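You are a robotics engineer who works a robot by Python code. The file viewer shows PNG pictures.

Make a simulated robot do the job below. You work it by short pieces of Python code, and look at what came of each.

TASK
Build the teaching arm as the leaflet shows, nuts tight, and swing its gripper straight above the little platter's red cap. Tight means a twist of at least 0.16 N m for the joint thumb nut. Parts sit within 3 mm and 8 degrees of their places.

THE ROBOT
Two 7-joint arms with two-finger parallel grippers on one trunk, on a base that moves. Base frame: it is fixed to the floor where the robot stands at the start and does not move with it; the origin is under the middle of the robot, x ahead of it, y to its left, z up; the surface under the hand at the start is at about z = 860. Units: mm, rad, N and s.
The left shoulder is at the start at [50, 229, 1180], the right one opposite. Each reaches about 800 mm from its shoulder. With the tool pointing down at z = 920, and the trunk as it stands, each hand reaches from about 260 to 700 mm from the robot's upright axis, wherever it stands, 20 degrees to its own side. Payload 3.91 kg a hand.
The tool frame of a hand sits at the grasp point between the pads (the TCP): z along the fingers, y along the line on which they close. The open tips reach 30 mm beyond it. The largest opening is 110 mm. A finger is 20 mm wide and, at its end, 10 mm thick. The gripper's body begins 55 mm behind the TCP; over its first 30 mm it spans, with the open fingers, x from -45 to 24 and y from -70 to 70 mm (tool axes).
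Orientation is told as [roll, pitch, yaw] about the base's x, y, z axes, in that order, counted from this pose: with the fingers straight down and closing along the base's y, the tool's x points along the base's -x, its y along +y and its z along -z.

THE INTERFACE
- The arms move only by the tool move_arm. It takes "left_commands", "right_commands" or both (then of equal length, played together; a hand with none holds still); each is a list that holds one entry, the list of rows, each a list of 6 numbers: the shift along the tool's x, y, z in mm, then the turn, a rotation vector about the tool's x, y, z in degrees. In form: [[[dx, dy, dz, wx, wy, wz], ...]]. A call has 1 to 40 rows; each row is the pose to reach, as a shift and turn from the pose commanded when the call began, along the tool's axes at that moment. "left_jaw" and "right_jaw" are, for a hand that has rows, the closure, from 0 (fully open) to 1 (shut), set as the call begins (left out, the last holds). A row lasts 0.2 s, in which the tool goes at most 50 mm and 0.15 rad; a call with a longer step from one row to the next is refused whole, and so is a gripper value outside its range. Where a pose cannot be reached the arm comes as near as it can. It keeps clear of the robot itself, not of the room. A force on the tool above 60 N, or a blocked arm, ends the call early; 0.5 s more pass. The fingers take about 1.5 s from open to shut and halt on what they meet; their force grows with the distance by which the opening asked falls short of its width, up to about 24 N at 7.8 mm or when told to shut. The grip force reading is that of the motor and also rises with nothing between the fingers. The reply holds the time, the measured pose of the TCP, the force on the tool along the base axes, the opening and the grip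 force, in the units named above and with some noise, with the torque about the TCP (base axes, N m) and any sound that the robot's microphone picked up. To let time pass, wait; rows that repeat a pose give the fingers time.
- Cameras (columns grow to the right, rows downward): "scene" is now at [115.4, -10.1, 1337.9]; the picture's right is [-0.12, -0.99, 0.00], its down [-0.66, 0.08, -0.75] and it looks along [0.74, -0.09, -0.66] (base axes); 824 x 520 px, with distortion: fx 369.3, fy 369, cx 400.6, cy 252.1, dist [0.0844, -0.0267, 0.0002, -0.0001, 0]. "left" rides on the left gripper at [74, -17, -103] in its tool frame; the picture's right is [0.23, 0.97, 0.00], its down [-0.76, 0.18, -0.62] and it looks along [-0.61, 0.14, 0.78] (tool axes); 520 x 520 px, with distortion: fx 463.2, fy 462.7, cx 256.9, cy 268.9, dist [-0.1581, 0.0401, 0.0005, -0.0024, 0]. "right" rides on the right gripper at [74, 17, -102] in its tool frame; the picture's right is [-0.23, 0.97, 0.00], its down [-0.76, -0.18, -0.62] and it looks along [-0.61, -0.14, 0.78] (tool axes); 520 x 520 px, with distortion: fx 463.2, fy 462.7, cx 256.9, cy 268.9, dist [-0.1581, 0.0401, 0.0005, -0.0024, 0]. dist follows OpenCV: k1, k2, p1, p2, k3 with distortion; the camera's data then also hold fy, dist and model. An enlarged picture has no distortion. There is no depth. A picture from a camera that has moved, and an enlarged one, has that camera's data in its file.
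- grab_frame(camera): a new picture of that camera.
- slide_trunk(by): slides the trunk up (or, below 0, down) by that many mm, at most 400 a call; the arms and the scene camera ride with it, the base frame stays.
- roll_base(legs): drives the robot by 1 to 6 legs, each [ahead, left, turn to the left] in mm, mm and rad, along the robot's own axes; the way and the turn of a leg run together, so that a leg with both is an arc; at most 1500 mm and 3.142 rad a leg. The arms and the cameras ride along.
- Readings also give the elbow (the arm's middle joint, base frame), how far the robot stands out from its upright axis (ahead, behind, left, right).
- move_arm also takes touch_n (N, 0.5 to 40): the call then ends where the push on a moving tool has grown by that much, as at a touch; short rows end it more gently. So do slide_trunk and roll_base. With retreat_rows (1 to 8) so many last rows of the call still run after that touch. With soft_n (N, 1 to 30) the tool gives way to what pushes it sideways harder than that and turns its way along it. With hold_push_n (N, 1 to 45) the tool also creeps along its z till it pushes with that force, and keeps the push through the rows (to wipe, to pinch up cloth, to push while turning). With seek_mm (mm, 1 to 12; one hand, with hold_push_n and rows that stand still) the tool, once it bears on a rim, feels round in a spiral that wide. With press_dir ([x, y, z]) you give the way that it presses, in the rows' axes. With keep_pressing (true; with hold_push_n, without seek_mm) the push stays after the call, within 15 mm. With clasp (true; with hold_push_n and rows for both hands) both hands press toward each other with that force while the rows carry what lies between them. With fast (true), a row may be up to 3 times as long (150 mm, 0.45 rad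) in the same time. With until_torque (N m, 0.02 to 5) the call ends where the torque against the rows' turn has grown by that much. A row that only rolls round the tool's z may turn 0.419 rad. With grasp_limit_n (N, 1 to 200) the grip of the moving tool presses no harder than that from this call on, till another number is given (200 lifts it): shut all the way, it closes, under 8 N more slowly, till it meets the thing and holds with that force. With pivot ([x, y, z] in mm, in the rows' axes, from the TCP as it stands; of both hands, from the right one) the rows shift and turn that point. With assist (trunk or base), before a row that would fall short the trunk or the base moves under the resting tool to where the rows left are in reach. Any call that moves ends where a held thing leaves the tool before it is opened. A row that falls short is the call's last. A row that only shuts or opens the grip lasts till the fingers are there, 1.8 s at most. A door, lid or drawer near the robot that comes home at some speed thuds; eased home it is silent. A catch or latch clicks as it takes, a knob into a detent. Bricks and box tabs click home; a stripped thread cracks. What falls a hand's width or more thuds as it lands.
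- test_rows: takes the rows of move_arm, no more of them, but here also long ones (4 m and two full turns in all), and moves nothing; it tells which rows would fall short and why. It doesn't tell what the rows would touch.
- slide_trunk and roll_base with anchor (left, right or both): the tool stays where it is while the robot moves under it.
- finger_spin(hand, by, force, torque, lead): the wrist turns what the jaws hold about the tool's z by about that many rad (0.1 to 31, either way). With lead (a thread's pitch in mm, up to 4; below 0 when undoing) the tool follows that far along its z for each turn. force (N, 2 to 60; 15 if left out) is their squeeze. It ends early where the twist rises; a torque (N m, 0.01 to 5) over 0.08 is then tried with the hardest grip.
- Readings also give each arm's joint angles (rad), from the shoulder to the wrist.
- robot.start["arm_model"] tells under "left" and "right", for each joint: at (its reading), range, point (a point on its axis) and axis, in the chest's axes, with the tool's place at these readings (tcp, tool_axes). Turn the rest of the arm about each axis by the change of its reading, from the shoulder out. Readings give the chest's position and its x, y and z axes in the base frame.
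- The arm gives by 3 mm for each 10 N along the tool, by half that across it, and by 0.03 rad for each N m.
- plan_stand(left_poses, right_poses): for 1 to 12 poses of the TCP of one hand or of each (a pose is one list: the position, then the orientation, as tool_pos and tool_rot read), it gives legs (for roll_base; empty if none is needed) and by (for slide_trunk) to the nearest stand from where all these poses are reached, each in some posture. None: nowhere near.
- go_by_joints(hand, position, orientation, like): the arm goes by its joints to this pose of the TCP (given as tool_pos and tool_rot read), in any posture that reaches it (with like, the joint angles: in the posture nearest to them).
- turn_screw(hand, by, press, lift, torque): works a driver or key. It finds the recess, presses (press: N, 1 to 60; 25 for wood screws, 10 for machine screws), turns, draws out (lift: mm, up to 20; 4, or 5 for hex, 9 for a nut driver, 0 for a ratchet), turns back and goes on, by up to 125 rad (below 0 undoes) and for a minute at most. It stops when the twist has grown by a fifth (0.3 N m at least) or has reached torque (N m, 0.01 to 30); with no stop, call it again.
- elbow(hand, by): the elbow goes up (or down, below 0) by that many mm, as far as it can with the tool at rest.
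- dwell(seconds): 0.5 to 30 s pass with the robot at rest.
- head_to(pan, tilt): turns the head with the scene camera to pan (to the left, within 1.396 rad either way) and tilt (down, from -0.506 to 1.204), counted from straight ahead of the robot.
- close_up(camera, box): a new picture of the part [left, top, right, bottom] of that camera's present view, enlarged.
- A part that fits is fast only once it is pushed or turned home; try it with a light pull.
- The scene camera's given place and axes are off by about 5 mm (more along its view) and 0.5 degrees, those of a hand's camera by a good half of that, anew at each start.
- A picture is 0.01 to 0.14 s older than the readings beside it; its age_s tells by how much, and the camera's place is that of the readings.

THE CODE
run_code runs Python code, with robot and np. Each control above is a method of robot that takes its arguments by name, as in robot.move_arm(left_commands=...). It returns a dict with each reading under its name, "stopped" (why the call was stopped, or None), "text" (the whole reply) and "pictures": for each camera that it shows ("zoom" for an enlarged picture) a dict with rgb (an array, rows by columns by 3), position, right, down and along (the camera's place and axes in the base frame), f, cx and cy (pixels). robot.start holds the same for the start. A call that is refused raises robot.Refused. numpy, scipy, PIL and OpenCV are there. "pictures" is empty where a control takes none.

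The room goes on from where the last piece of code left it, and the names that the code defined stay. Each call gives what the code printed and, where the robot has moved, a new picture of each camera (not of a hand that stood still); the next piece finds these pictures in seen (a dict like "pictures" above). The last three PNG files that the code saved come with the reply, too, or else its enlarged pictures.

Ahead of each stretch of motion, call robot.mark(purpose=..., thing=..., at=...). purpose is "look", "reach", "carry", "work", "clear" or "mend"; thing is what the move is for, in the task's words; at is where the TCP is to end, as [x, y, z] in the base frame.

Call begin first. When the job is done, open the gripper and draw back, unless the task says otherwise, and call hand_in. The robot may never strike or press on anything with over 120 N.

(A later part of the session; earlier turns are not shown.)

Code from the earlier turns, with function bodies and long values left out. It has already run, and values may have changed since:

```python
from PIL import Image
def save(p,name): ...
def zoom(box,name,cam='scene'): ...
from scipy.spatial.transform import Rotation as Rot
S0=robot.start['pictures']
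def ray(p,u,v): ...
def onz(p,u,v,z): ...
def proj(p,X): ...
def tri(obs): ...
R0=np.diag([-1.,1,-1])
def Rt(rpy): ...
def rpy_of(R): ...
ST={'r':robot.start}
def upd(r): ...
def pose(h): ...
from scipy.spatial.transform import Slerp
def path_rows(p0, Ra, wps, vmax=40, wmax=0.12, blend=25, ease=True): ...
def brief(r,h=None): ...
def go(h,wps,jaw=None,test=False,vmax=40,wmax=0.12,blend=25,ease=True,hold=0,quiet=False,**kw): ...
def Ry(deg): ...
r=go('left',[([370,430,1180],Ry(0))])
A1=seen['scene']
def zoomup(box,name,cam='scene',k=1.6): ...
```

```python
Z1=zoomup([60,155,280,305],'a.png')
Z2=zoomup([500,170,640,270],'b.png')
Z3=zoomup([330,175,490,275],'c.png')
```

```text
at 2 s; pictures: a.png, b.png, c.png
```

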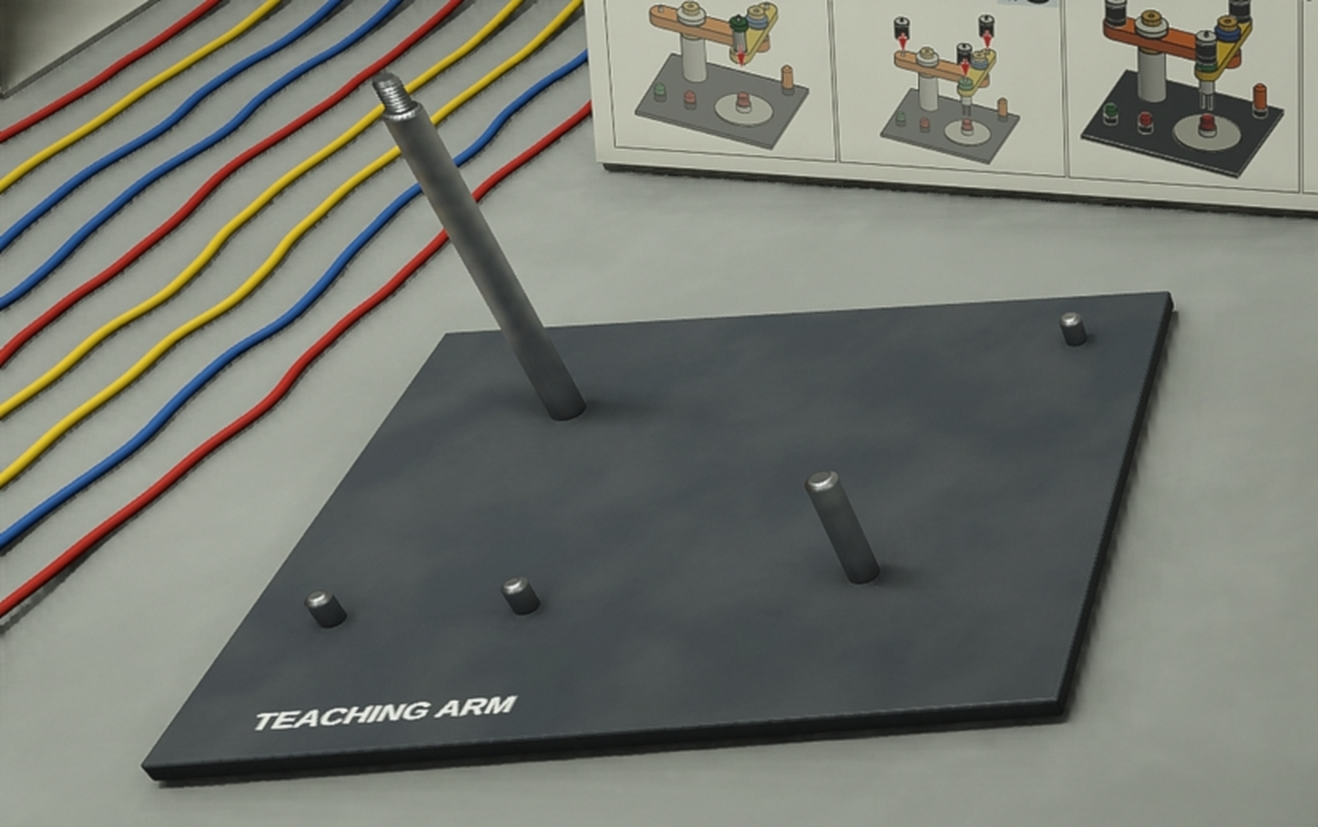

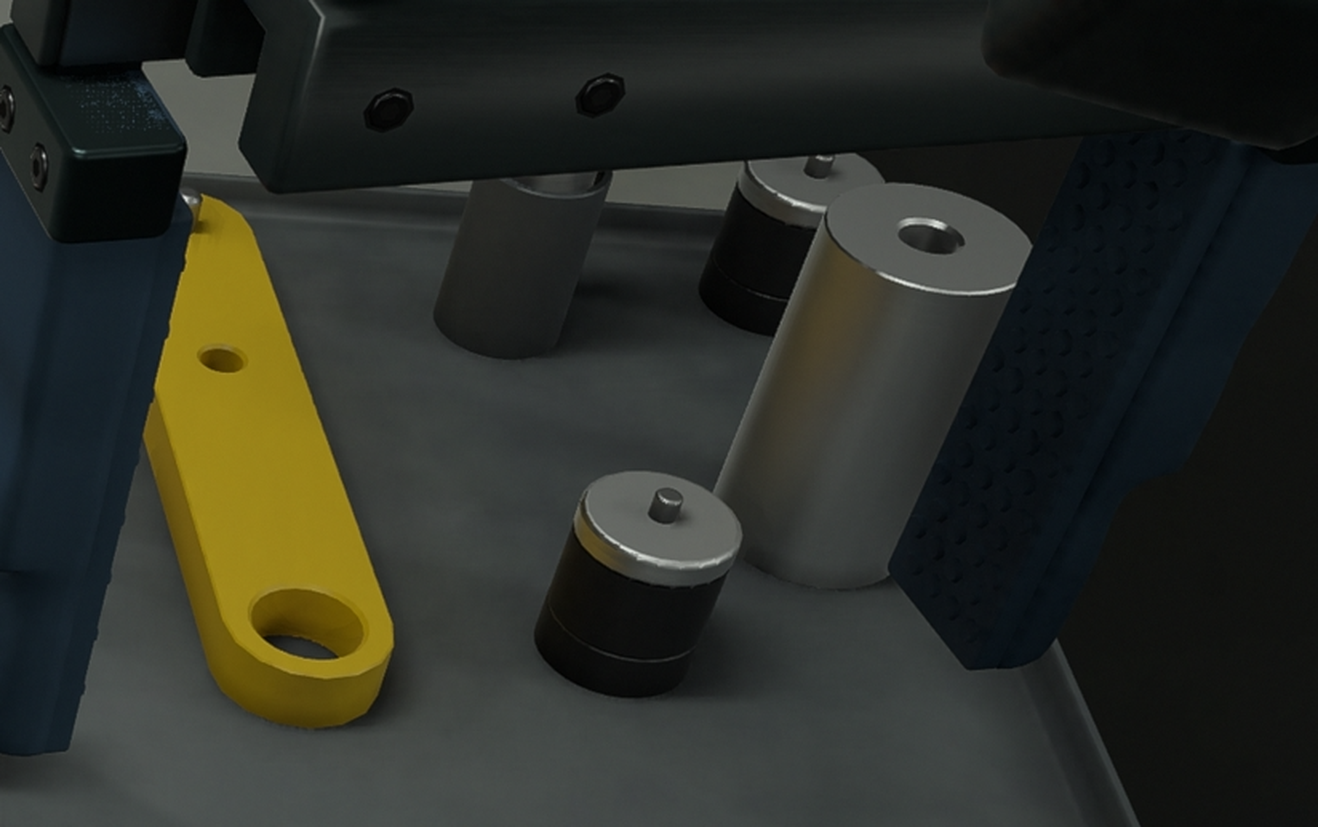

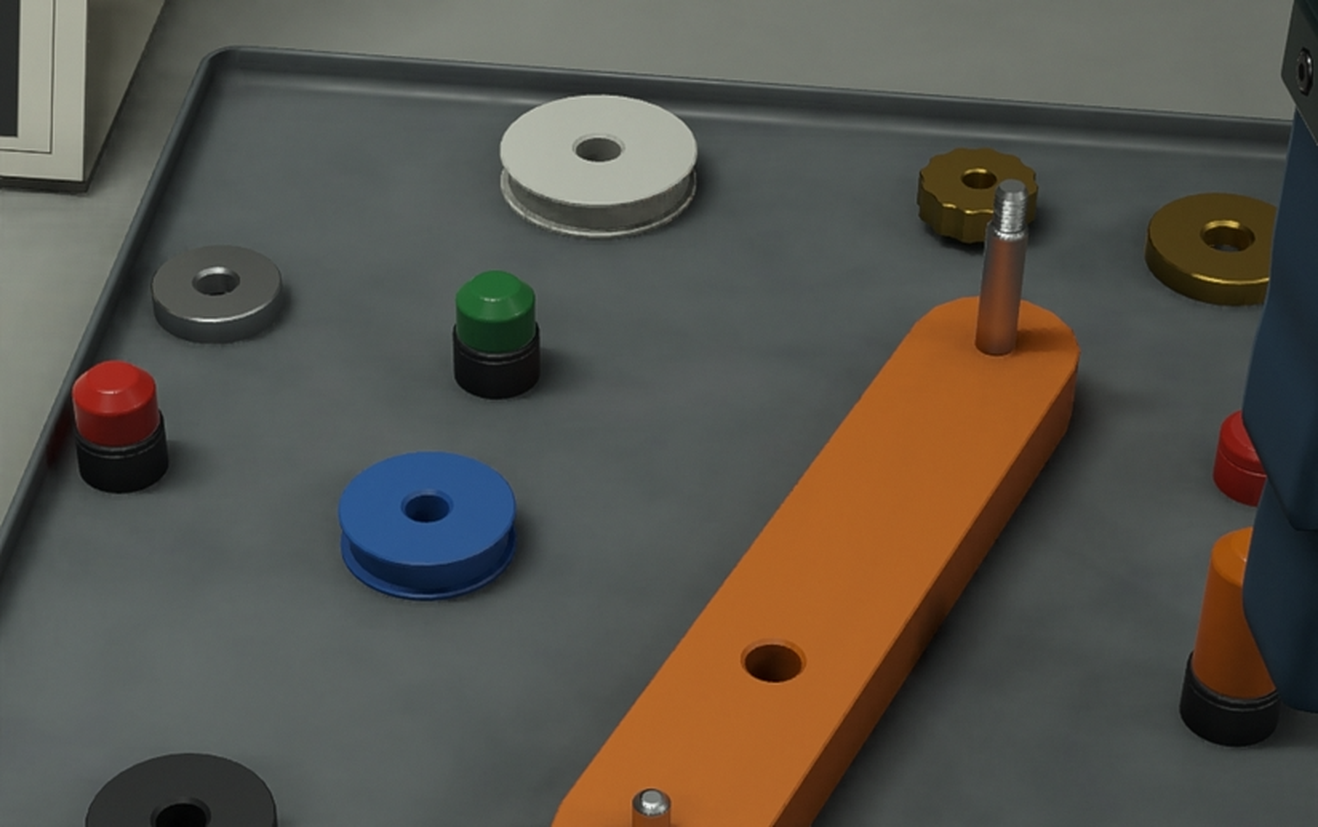

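```python
sc=A1
parts=dict(redlamp=(344,230,863),greenlamp=(390,219,863),orlamp=(479,260,863),bearing=(351,274,880),platter=(565,292,880),cap=(482,231,870),column=(589,233,863),brass=(477,202,870),oarm=(423,254,883),oarmA=(408,276,883),oarmB=(451,215,883),white=(403,192,876),nut1=(391,302,875),nut2=(448,196,875),gwasher=(356,208,870),yarmA=(525,244,880),yarmH=(516,225,880),blue=(382,236,876),grip=(551,207,863),m1=(461,317,863),m2=(565,247,863),m3=(581,205,863))
en=np.array([0.973,-0.23]);et=np.array([0.23,0.973])
PP={}
for n,(u,v,z) in parts.items():
    X=onz(sc,u,v,z);PP[n]=X;print(n,X,round(X[:2]@en),round(X[:2]@et))
for n,(u,v) in dict(post=(566,405),pin=(862,570),g=(328,615),r=(522,603),o=(1073,336),c1=(142,768),c2=(1058,700),c3=(1170,293),c4=(446,334)).items():
    X=onz(Z1,u/1.6,v/1.6,868);PP[n]=X;print(n,X,round(X[:2]@en),round(X[:2]@et))
for (u,v) in [(0,311),(200,326),(400,345),(683,376)]:
    X=onz(sc,u,v,860);print(X,X[:2]@en)
def P6(X,z,yaw=0): return [float(X[0]),float(X[1]),z,0,0,float(np.radians(yaw))]
r=robot.plan_stand(right_poses=[P6(PP['white'],890)])
print(r['text'])
r=robot.plan_stand(right_poses=[P6(PP['white'],890),P6(PP['post'],1040,30),P6(PP['g'],900,30),P6(PP['m3'],900)])
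print(r['text'])
r=robot.plan_stand(right_poses=[P6(PP['white'],890),P6(PP['post'],1040,30),P6(PP['g'],900,30)])
print(r['text'])
```

```text
redlamp [732.62  36.12 863.  ] 705 204
greenlamp [759.91 -62.69 863.  ] 754 114
orlamp [ 610.11 -217.71  863.  ] 644 -72
bearing [583.32  22.67 880.  ] 562 156
platter [ 500.53 -328.42  880.  ] 563 -204
cap [ 687.19 -244.57  870.  ] 725 -80
column [ 663.37 -458.74  863.  ] 751 -294
brass [ 791.07 -262.72  870.  ] 830 -74
oarm [ 617.32 -110.85  883.  ] 626 34
oarmA [563.7  -75.69 883.  ] 566 56
oarmB [ 731.79 -188.98  883.  ] 755 -16
white [ 843.1  -101.16  876.  ] 844 95
nut1 [515.29 -41.16 875.  ] 511 78
nut2 [ 815.68 -201.26  875.  ] 840 -8
gwasher [799.68   8.83 870.  ] 776 193
yarmA [ 626.29 -309.03  880.  ] 680 -157
yarmH [ 685.91 -312.87  880.  ] 739 -147
blue [687.65 -40.02 876.  ] 678 119
grip [ 761.13 -422.53  863.  ] 838 -236
m1 [ 481.08 -151.44  863.  ] 503 -37
m2 [ 627.42 -392.65  863.  ] 701 -238
m3 [ 760.16 -490.05  863.  ] 852 -302
post [774.3  410.37 868.  ] 659 577
pin [667.42 277.9  868.  ] 585 424
g [665.2  447.58 868.  ] 544 588
r [663.78 386.07 868.  ] 557 528
o [796.92 231.13 868.  ] 722 408
c1 [600.16 473.74 868.  ] 475 599
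c2 [597.06 200.68 868.  ] 535 333
c3 [822.17 198.04 868.  ] 754 382
c4 [826.64 472.81 868.  ] 696 650
[587.78 571.67 860.  ] 440.42809529974085
[516.41 259.25 860.  ] 442.8422739042831
[441.79 -47.51 860.  ] 440.7869102318436
[ 352.06 -429.67  860.  ] 441.3806159412481
legs: [[150.0, 0.0, 0.0], [0.0, 0.0, 1.047]]
by: 0.0
legs: None
by: None
legs: [[225.0, 300.0, 0.0], [0.0, 0.0, 0.524]]
by: 0.0
at 2 s; pictures: scene
```

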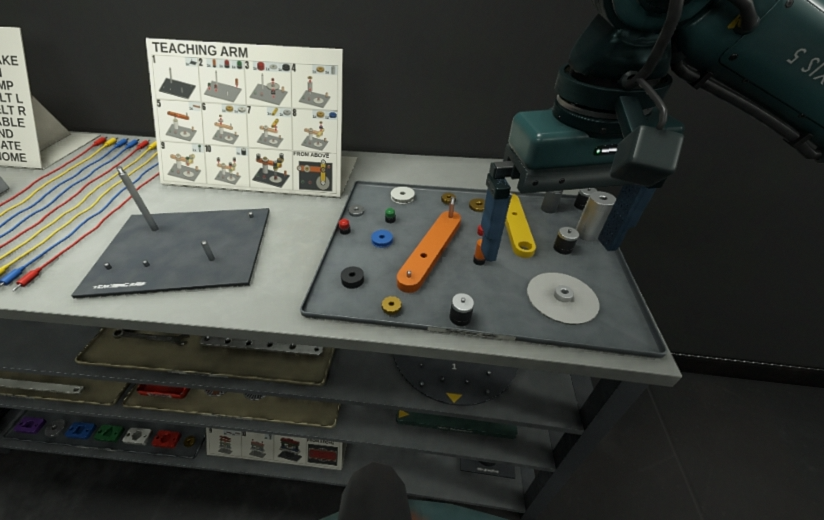

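```python
AM=robot.start['arm_model']
def fk(h,q,links=False):
    m=AM[h];R=np.eye(3);t=np.zeros(3);pts=[];axs=[]
    for i in range(7):
        a=np.array(m['axis'][i],float);a/=np.linalg.norm(a);p=np.array(m['point'][i],float)
        pts.append(R@p+t);axs.append(R@a)
        Ri=Rot.from_rotvec(a*(q[i]-m['at'][i])).as_matrix()
        t=R@(p-Ri@p)+t;R=R@Ri
    tcp=R@np.array(m['tcp'])+t;Rr=R@np.array(m['tool_axes']).T
    if links: return tcp,Rr,np.array(pts),np.array(axs)
    return tcp,Rr
def ik(h,p,R,q0,it=80,margin=0.03):
    q=np.array(q0,float);rg=np.array(AM[h]['range']);lo=rg[:,0]+margin;hi=rg[:,1]-margin
    for k in range(it):
        t,Rr,pts,axs=fk(h,q,True)
        e=np.r_[(p-t)/300,Rot.from_matrix(R@Rr.T).as_rotvec()]
        if np.linalg.norm(e)<1e-3: return q,True
        J=np.vstack([np.cross(axs,t-pts).T/300,axs.T])
        for _ in range(3):
            dq=J.T@np.linalg.solve(J@J.T+0.002*np.eye(6),e)
            bad=((q<=lo+1e-6)&(dq<0))|((q>=hi-1e-6)&(dq>0))
            if not bad.any():break
            J[:,bad]=0
        dq*=min(1,0.3/max(1e-9,abs(dq).max()))
        q=np.clip(q+dq,lo,hi)
    return q,False
q=ST['r']['right_joint angles'];t,Rr,pts,axs=fk('right',q,True);print(t,pts)
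print(np.linalg.norm(pts[3]-pts[1]),np.linalg.norm(pts[5]-pts[3]))
# reach map in chest frame for TCP z=895 and 1050
for z in (895,1050):
    print('z',z)
    for x in range(700,-101,-100):
        s=''
        for y in range(400,-901,-100):
            ok=False
            yaw=np.arctan2(y+229,x-50)
            for dy in (0,0.6,-0.6):
                qq,ok=ik('right',np.array([x,y,z-1180.]),Rt([0,0,yaw+dy]),q)
                if ok:break
            s+=' #' if ok else ' .'
        print(f'{x:5d}',s)
for X in ([880,-100],[920,-100],[960,-100],[1000,-100],[1040,-100],[900,300],[950,300],[1000,300],[1050,300],[1100,300]):
    r=robot.plan_stand(right_poses=[P6(X,890)]);L=r['legs']
    print(X,L,r['by'],None if not L else round(441-np.array(L[0][:2])@en))
```

```text
[ 374.31 -183.01  -63.54] [[  50.   -164.6     0.  ]
 [  50.   -229.      0.  ]
 [ 115.31 -295.17   -3.75]
 [ 280.56 -437.19   -3.54]
 [ 323.05 -360.57   40.46]
 [ 374.34 -182.84  126.46]
 [ 374.33 -182.89   71.46]]
310.6633666883659 300.64839487126403
z 895
  700  . . . . . . . . . . . . . .
  600  . . . . # # # # # . . . . .
  500  . . . # # # # # # # # . . .
  400  . . . # # # # # # # # # . .
  300  . . # # # # # # # # # # . .
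  200  . . . # # . . . # # # # # .
  100  . . . # # . . . . # # # # .
    0  . . . . # . . . . # # # # .
 -100  . . . . . . . . # # # # # .
z 1050
  700  . . . . . . . . . . . . . .
  600  . . . . # # # # # . . . . .
  500  . . . # # # # # # # # . . .
  400  . . . # # # # # # # # # . .
  300  . . # # # # # # # # # # . .
  200  . . . # # . . . # # # # # .
  100  . . . # # . . . . # # # # .
    0  . . . . # . . . . . . # # .
 -100  . . . . . . . . . . . # # .
[880, -100] [[150.0, 0.0, 0.0], [0.0, 0.0, 1.047]] -100.0 295
[920, -100] [[150.0, 0.0, 0.0], [0.0, 0.0, 1.047]] -100.0 295
[960, -100] None None None
[1000, -100] None None None
[1040, -100] None None None
[900, 300] [[225.0, 300.0, 0.0], [0.0, 0.0, 1.047]] 0.0 291
[950, 300] [[225.0, 300.0, 0.0], [0.0, 0.0, 1.047]] -100.0 291
[1000, 300] [[225.0, 300.0, 0.0], [0.0, 0.0, 1.047]] -100.0 291
[1050, 300] [[300.0, 600.0, 0.0], [0.0, 0.0, 1.047]] -100.0 287
[1100, 300] None None None
at 2 s; pictures: scene
```

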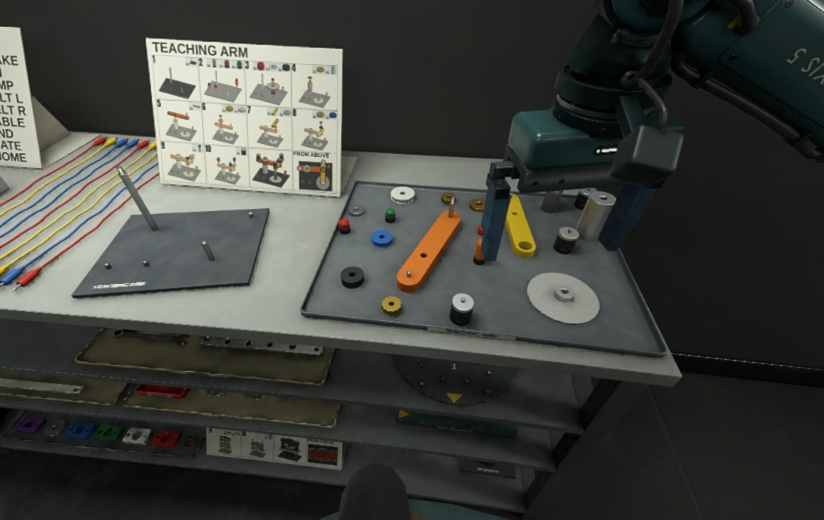

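```python
def W(n,t): return en*n+et*t
th0=np.arctan2(en[1],en[0])
NT=dict(redlamp=(705,204,905),greenlamp=(754,114,905),orlamp=(644,-72,915),bearing=(562,156,895),platter=(563,-204,900),cap=(725,-80,895),column=(751,-294,950),brass=(830,-74,895),oarm=(650,22,895),white=(844,95,895),nut1=(511,78,895),nut2=(840,-8,895),gw=(776,193,895),yarm=(725,-150,895),blue=(678,119,895),grip=(838,-236,950),m1=(503,-37,910),m2=(701,-238,910),m3=(852,-302,910),g=(544,588,910),o=(722,408,920),pin=(585,424,910),post=(659,577,1110),post2=(659,577,1000),elbow=(689,445,1070),tail=(646,636,1040),ytail=(751,459,1060),gtop=(585,424,1110))
def shoulder_stand(n0,ts,thdeg):
    th=np.radians(thdeg);t0=ts-50*np.sin(th)+229*np.cos(th)
    c=W(n0,t0);return c,th+th0
def reach_test(c,hd,dz,X,h='right'):
    Rz=Rot.from_euler('z',-hd).as_matrix()
    p=Rz@(np.array(X,float)-np.array([c[0],c[1],dz]))
    yaw=np.arctan2(p[1]+229,p[0]-50)
    p0,Ra=pose(h)
    yaw0=np.arctan2(p0[1]+229,p0[0]-50)
    wps=[]
    rad=np.hypot(p[1]+229,p[0]-50)
    for s in np.linspace(0.2,1,5):
        a=yaw0+(yaw-yaw0)*s
        wps.append((np.array([50+420*np.cos(a),-229+420*np.sin(a),p0[2]+(p[2]-p0[2])*s]),Rt([0,0,a])))
    wps.append((p,Rt([0,0,yaw])))
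    rows=[[float(x) for x in list(Ra.T@(w[0]-p0))+list(Rot.from_matrix(Ra.T@w[1]).as_rotvec(degrees=True))] for w in wps]
    r=robot.test_rows(**{h+'_commands':[rows]})
    return r['text'],rad,np.degrees(yaw)
import time
for (n0,ts,thd,dz) in [(140,140,55,0),(140,140,55,80)]:
    c,hd=shoulder_stand(n0,ts,thd);print('stand',c,np.degrees(hd),dz)
    for k,(n,t,z) in NT.items():
        txt,rad,yaw=reach_test(c,hd,dz,[*W(n,t),z])
        print(k,round(rad),round(yaw),txt[:170].replace('\n',' '))
```

```text
stand [189.21 191.97] 41.70041567464673 0
redlamp 354 -45 every row is in reach
greenlamp 398 -59 every row is in reach
orlamp 357 -91 every row is in reach
bearing 206 -51 right hand would fall short: row 6 (row 6: joint 4 at its end (1 is at the shoulder); short by 4.0 mm and 0.0 rad; another posture of the arm reaches the last pose; with 
platter 401 -114 every row is in reach
cap 429 -86 every row is in reach
column 587 -103 every row is in reach
brass 520 -79 every row is in reach
oarm 316 -77 every row is in reach
white 490 -60 every row is in reach
nut1 167 -77 right hand would fall short: row 6 (row 6: joint 4 at its end (1 is at the shoulder); short by 40.0 mm and 0.0 rad; the last pose is in reach with the trunk moved by 100.
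nut2 506 -72 every row is in reach
gw 423 -48 every row is in reach
yarm 469 -93 every row is in reach
blue 322 -59 every row is in reach
grip 611 -93 every row is in reach
m1 230 -105 every row is in reach
m2 511 -103 every row is in reach
m3 664 -97 right hand would fall short: row 6 (row 6: joint 7 at its end (1 is at the shoulder); short by 60.0 mm and 0.0 rad; no clear posture reaches the last pose from here; it d
g 486 12 every row is in reach
o 453 -19 every row is in reach
pin 365 -4 every row is in reach
post 532 0 every row is in reach
post2 532 0 every row is in reach
elbow 451 -12 every row is in reach
tail 574 5 every row is in reach
ytail 507 -16 every row is in reach
gtop 365 -4 every row is in reach
stand [189.21 191.97] 41.70041567464673 80
redlamp 354 -45 every row is in reach
greenlamp 398 -59 every row is in reach
orlamp 357 -91 every row is in reach
bearing 206 -51 every row is in reach
platter 401 -114 every row is in reach
cap 429 -86 every row is in reach
column 587 -103 every row is in reach
brass 520 -79 every row is in reach
oarm 316 -77 every row is in reach
white 490 -60 every row is in reach
nut1 167 -77 every row is in reach
nut2 506 -72 every row is in reach
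gw 423 -48 every row is in reach
yarm 469 -93 every row is in reach
blue 322 -59 every row is in reach
grip 611 -93 right hand would fall short: row 6 (row 6: joint 7 at its end (1 is at the shoulder); short by 13.0 mm and 0.0 rad; the last pose is in reach with the trunk moved by -100
m1 230 -105 every row is in reach
m2 511 -103 every row is in reach
m3 664 -97 right hand would fall short: row 6 (row 6: joint 3, 7 at its end (1 is at the shoulder); short by 75.0 mm and 0.0 rad; no clear posture reaches the last pose from here; i
g 486 12 every row is in reach
o 453 -19 every row is in reach
pin 365 -4 every row is in reach
post 532 0 every row is in reach
post2 532 0 every row is in reach
elbow 451 -12 every row is in reach
tail 574 5 every row is in reach
ytail 507 -16 every row is in reach
gtop 365 -4 every row is in reach
at 2 s; pictures: scene
```

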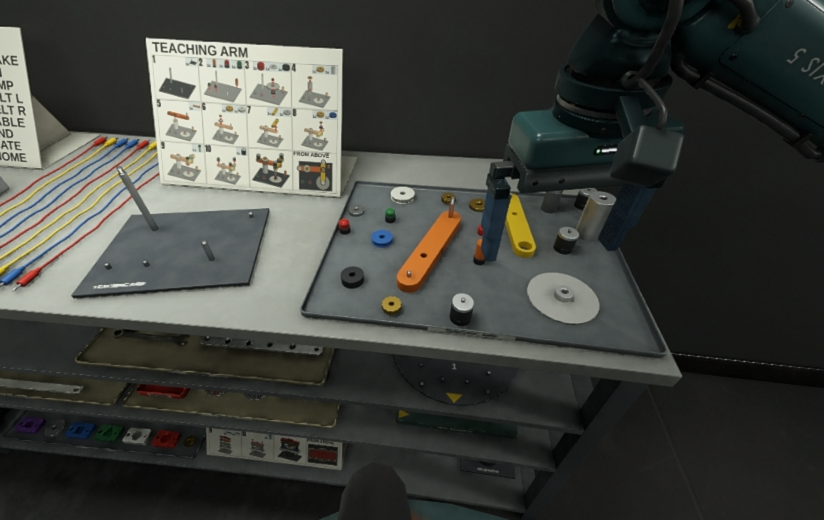

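```python
def zat(cam,X,half=None,mm=45,ref=None):
    # enlarged picture round a 3D point
    p=ref if ref is not None else robot.grab_frame(camera=cam)['pictures'][cam]
    uv=proj(p,X);d=np.linalg.norm(np.array(X)-p['position'])
    if half is None: half=max(mm*p['f']/d,10)
    H,Wd=p['rgb'].shape[:2]
    box=[float(max(0,uv[0]-half)),float(max(0,uv[1]-half)),float(min(Wd,uv[0]+half)),float(min(H,uv[1]+half))]
    z=robot.close_up(camera=cam,box=box)['pictures']['zoom']
    z['cam']=cam
    return z
V0={}
for k,X in PP.items():
    if k in('c1','c2','c3','c4'):continue
    V0[k]=zat('scene',X+[0,0,10],mm=50,ref=A1)
V0['posttop']=zat('scene',[774,410,1000],mm=50,ref=A1)
print({k:(v['rgb'].shape,v['f']) for k,v in V0.items()})
Rr1=robot.grab_frame(camera='right')['pictures']['right']
H0={}
for k,(u,v) in dict(m1=(337,162),platter=(140,212),oarmA=(428,232),oarm=(392,276),blue=(456,307),yarmA=(200,308),cap=(271,339),orlamp=(284,292),m2=(130,328)).items():
    H0[k]=robot.close_up(camera='right',box=[u-43,v-43,u+43,v+43])['pictures']['zoom']
print({k:(v['rgb'].shape,v['f']) for k,v in H0.items()})
def sheet(ims,name,cols=3,size=None):
    ims=[Image.fromarray(i) if isinstance(i,np.ndarray) else i for i in ims]
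    if size: ims=[i.resize((size,int(size*i.height/i.width)),Image.LANCZOS) for i in ims]
    w=max(i.width for i in ims);h=max(i.height for i in ims)
    S=Image.new('RGB',(w*min(cols,len(ims)),h*((len(ims)+cols-1)//cols)))
    for k,i in enumerate(ims): S.paste(i,((k%cols)*w,(k//cols)*h))
    S.save(name)
sheet([v['rgb'] for v in H0.values()],'a.png')
```

```text
{'redlamp': ((517, 824, 3), 4016.9), 'greenlamp': ((517, 824, 3), 4136.3), 'orlamp': ((517, 824, 3), 3679.6), 'bearing': ((517, 824, 3), 3360.8), 'platter': ((517, 824, 3), 3520.8), 'cap': ((517, 824, 3), 3996.6), 'column': ((517, 824, 3), 4455.7), 'brass': ((517, 824, 3), 4447.3), 'oarm': ((517, 824, 3), 3515.6), 'oarmA': ((517, 824, 3), 3295.2), 'oarmB': ((517, 824, 3), 4058.3), 'white': ((517, 824, 3), 4498.0), 'nut1': ((517, 824, 3), 3150.4), 'nut2': ((517, 824, 3), 4455.7), 'gwasher': ((517, 824, 3), 4278.4), 'yarmA': ((517, 824, 3), 3865.9), 'yarmH': ((517, 824, 3), 4093.3), 'blue': ((517, 824, 3), 3785.5), 'grip': ((517, 824, 3), 4685.1), 'm1': ((517, 824, 3), 3171.5), 'm2': ((517, 824, 3), 4143.6), 'm3': ((517, 824, 3), 4868.2), 'post': ((517, 824, 3), 4828.5), 'pin': ((517, 824, 3), 4079.2), 'g': ((517, 824, 3), 4567.5), 'r': ((517, 824, 3), 4357.2), 'o': ((517, 824, 3), 4481.0), 'posttop': ((517, 824, 3), 4541.2)}
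{'m1': ((520, 520, 3), 2664.0), 'platter': ((520, 520, 3), 2686.1), 'oarmA': ((520, 520, 3), 2568.5), 'oarm': ((520, 520, 3), 2664.0), 'blue': ((520, 520, 3), 2503.7), 'yarmA': ((520, 520, 3), 2766.7), 'cap': ((520, 520, 3), 2754.9), 'orlamp': ((520, 520, 3), 2778.6), 'm2': ((520, 520, 3), 2672.2)}
at 2 s; pictures: a.png
```

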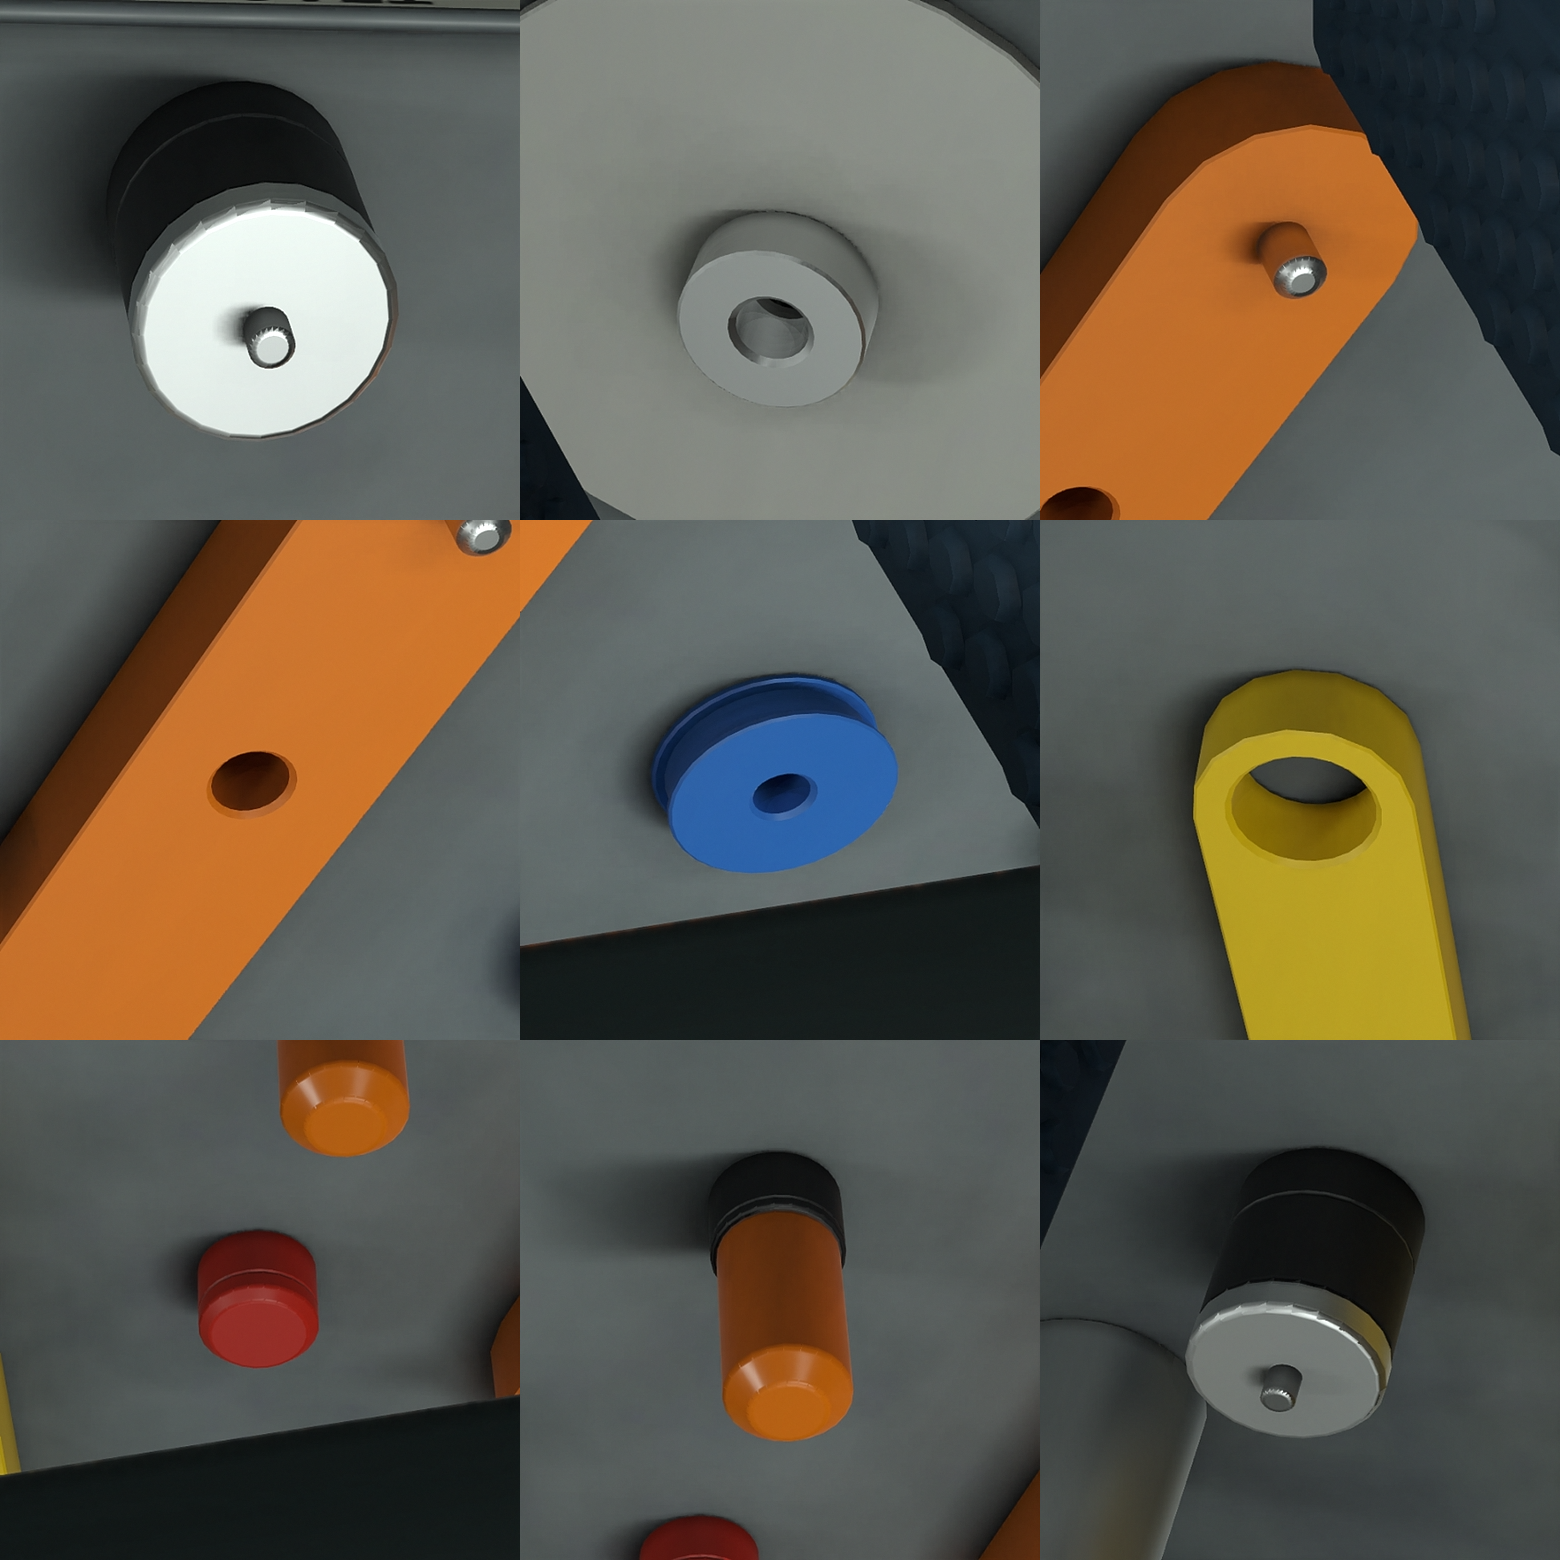

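```python
OBS=[]  # (name, picture, u, v)
for k,(u,v) in dict(m1=(272,346),platter=(251,329),oarmA=(263,281),oarm=(252,265),blue=(265,274),yarmA=(263,290),cap=(258,290),orlamp=(268,369),m2=(238,361)).items():
    H0[k]['cam']='right';H0[k]['stand']=0;OBS.append((k,H0[k],u,v))
for v in V0.values(): v['stand']=0
c,hd=shoulder_stand(138,140,55)
x0,y0,h0=ST['r']['robot x, y, heading']
d=c-np.array([x0,y0]);th=hd-h0
Rm=np.array([[np.cos(-th/2),-np.sin(-th/2)],[np.sin(-th/2),np.cos(-th/2)]])
leg=Rm@d/(np.sin(th/2)/(th/2));print(c,hd,leg)
robot.mark(purpose='reach',thing='parts on the tray and the base plate',at=[590,308,1198])
r=upd(robot.roll_base(legs=[[float(leg[0]),float(leg[1]),float(th)]]));print(r['text'])
r=upd(robot.head_to(pan=-0.9,tilt=0.8));print(r['stopped'],r['head pan, tilt'])
```

```text
[187.26 192.43] 0.7278095529728379 [247.42 115.42]
time: 4.9
left_tool_pos: [165.5, 753.5, 1180.0]
left_tool_rot: [0.001, 0.001, 0.738]
left_force: [-0.4, 0.8, 0.1]
left_wrist_torque: [-0.04, 0.04, -0.02]
left_width: 110.0
left_grasp_force: 0.0
left_joint angles: [2.306, 1.347, -1.81, 1.756, -1.314, 2.009, -2.695]
left_elbow: [-90.3, 654.5, 1236.5]
right_tool_pos: [579.8, 304.1, 1118.6]
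right_tool_rot: [-0.001, 0.0, 0.739]
right_force: [0.1, -0.6, 0.4]
right_wrist_torque: [-0.03, 0.01, 0.02]
right_width: 110.1
right_grasp_force: 0.1
right_joint angles: [1.513, 0.791, -1.058, 2.049, -1.379, 2.007, -1.85]
right_elbow: [677.5, 48.8, 1176.0]
trunk travel left (down, up): [-402.0, 101.0]
robot x, y, heading: [178.4, 185.3, 0.739]
stands out: [420.0, 295.0, 587.0, 506.0]
chest position: [179.6, 188.3, 1181.8]
chest axes: [[0.7401, 0.6725, -0.0002], [-0.6725, 0.7401, -0.0003], [-0.0001, 0.0004, 1.0]]
head pan, tilt: [-0.117, 0.724]
None [-0.901, 0.801]
at 6 s; pictures: scene, right, left
```

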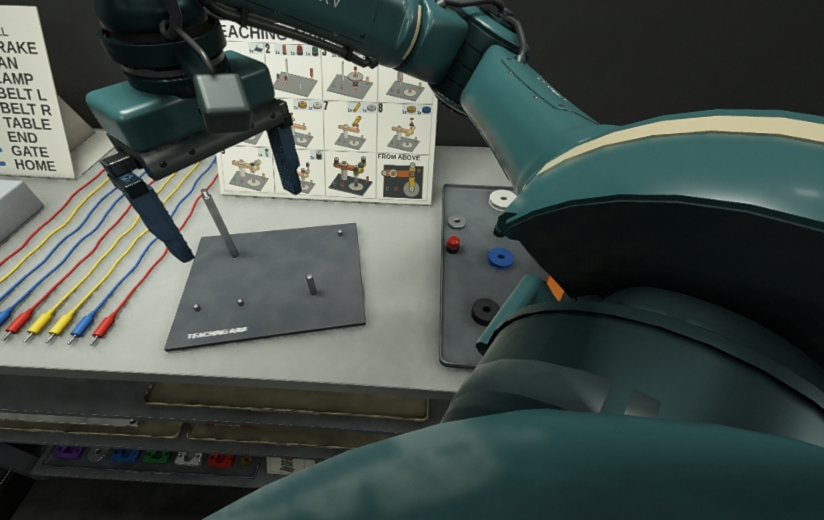

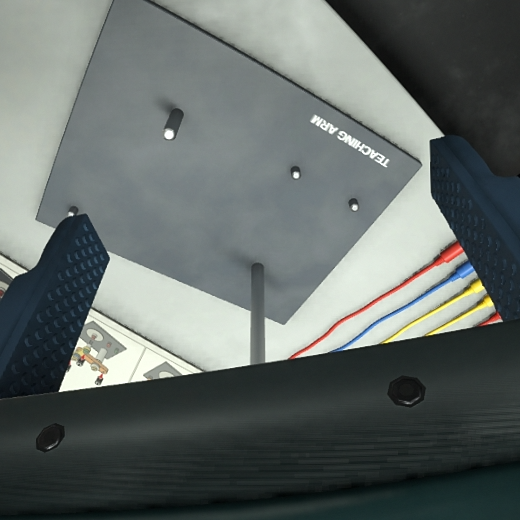

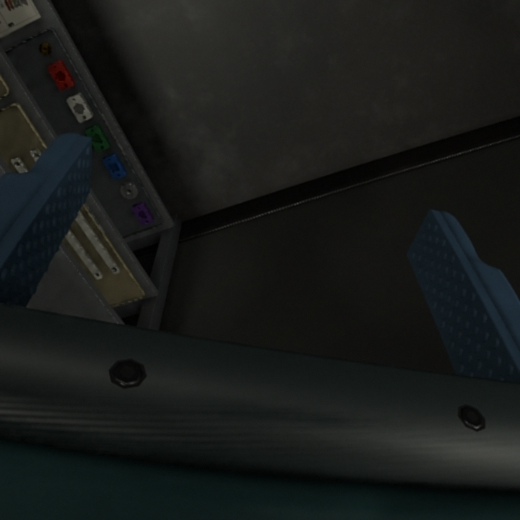

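```python
A2=seen['scene'];Rr2=seen['right']
H1={};V1={}
for k,(u,v) in dict(pin=(172,124),r=(296,173),g=(354,205),o=(73,211),post=(257,268),c3=(43,218),c4=(284,322),c1=(420,163)).items():
    H1[k]=robot.close_up(camera='right',box=[u-43,v-43,u+43,v+43])['pictures']['zoom'];H1[k]['cam']='right';H1[k]['stand']=1
sheet([v['rgb'] for v in H1.values()],'a.png')
for k,X in dict(pin=PP['pin']+[0,0,20],r=PP['r']+[0,0,5],g=PP['g']+[0,0,5],o=PP['o']+[0,0,5],post=PP['post'],posttop=np.array([774,410,1000]),redlamp=PP['redlamp']+[0,0,15],blue=PP['blue'],gwasher=PP['gwasher']).items():
    V1[k]=zat('scene',X,mm=40,ref=A2);V1[k]['stand']=1
def crop(p): return p['rgb'][:,152:672]
sheet([crop(v) for v in V1.values()],'b.png')
sheet([crop(V0[k]) for k in V1],'c.png')
```

```text
at 6 s; pictures: a.png, b.png, c.png
```

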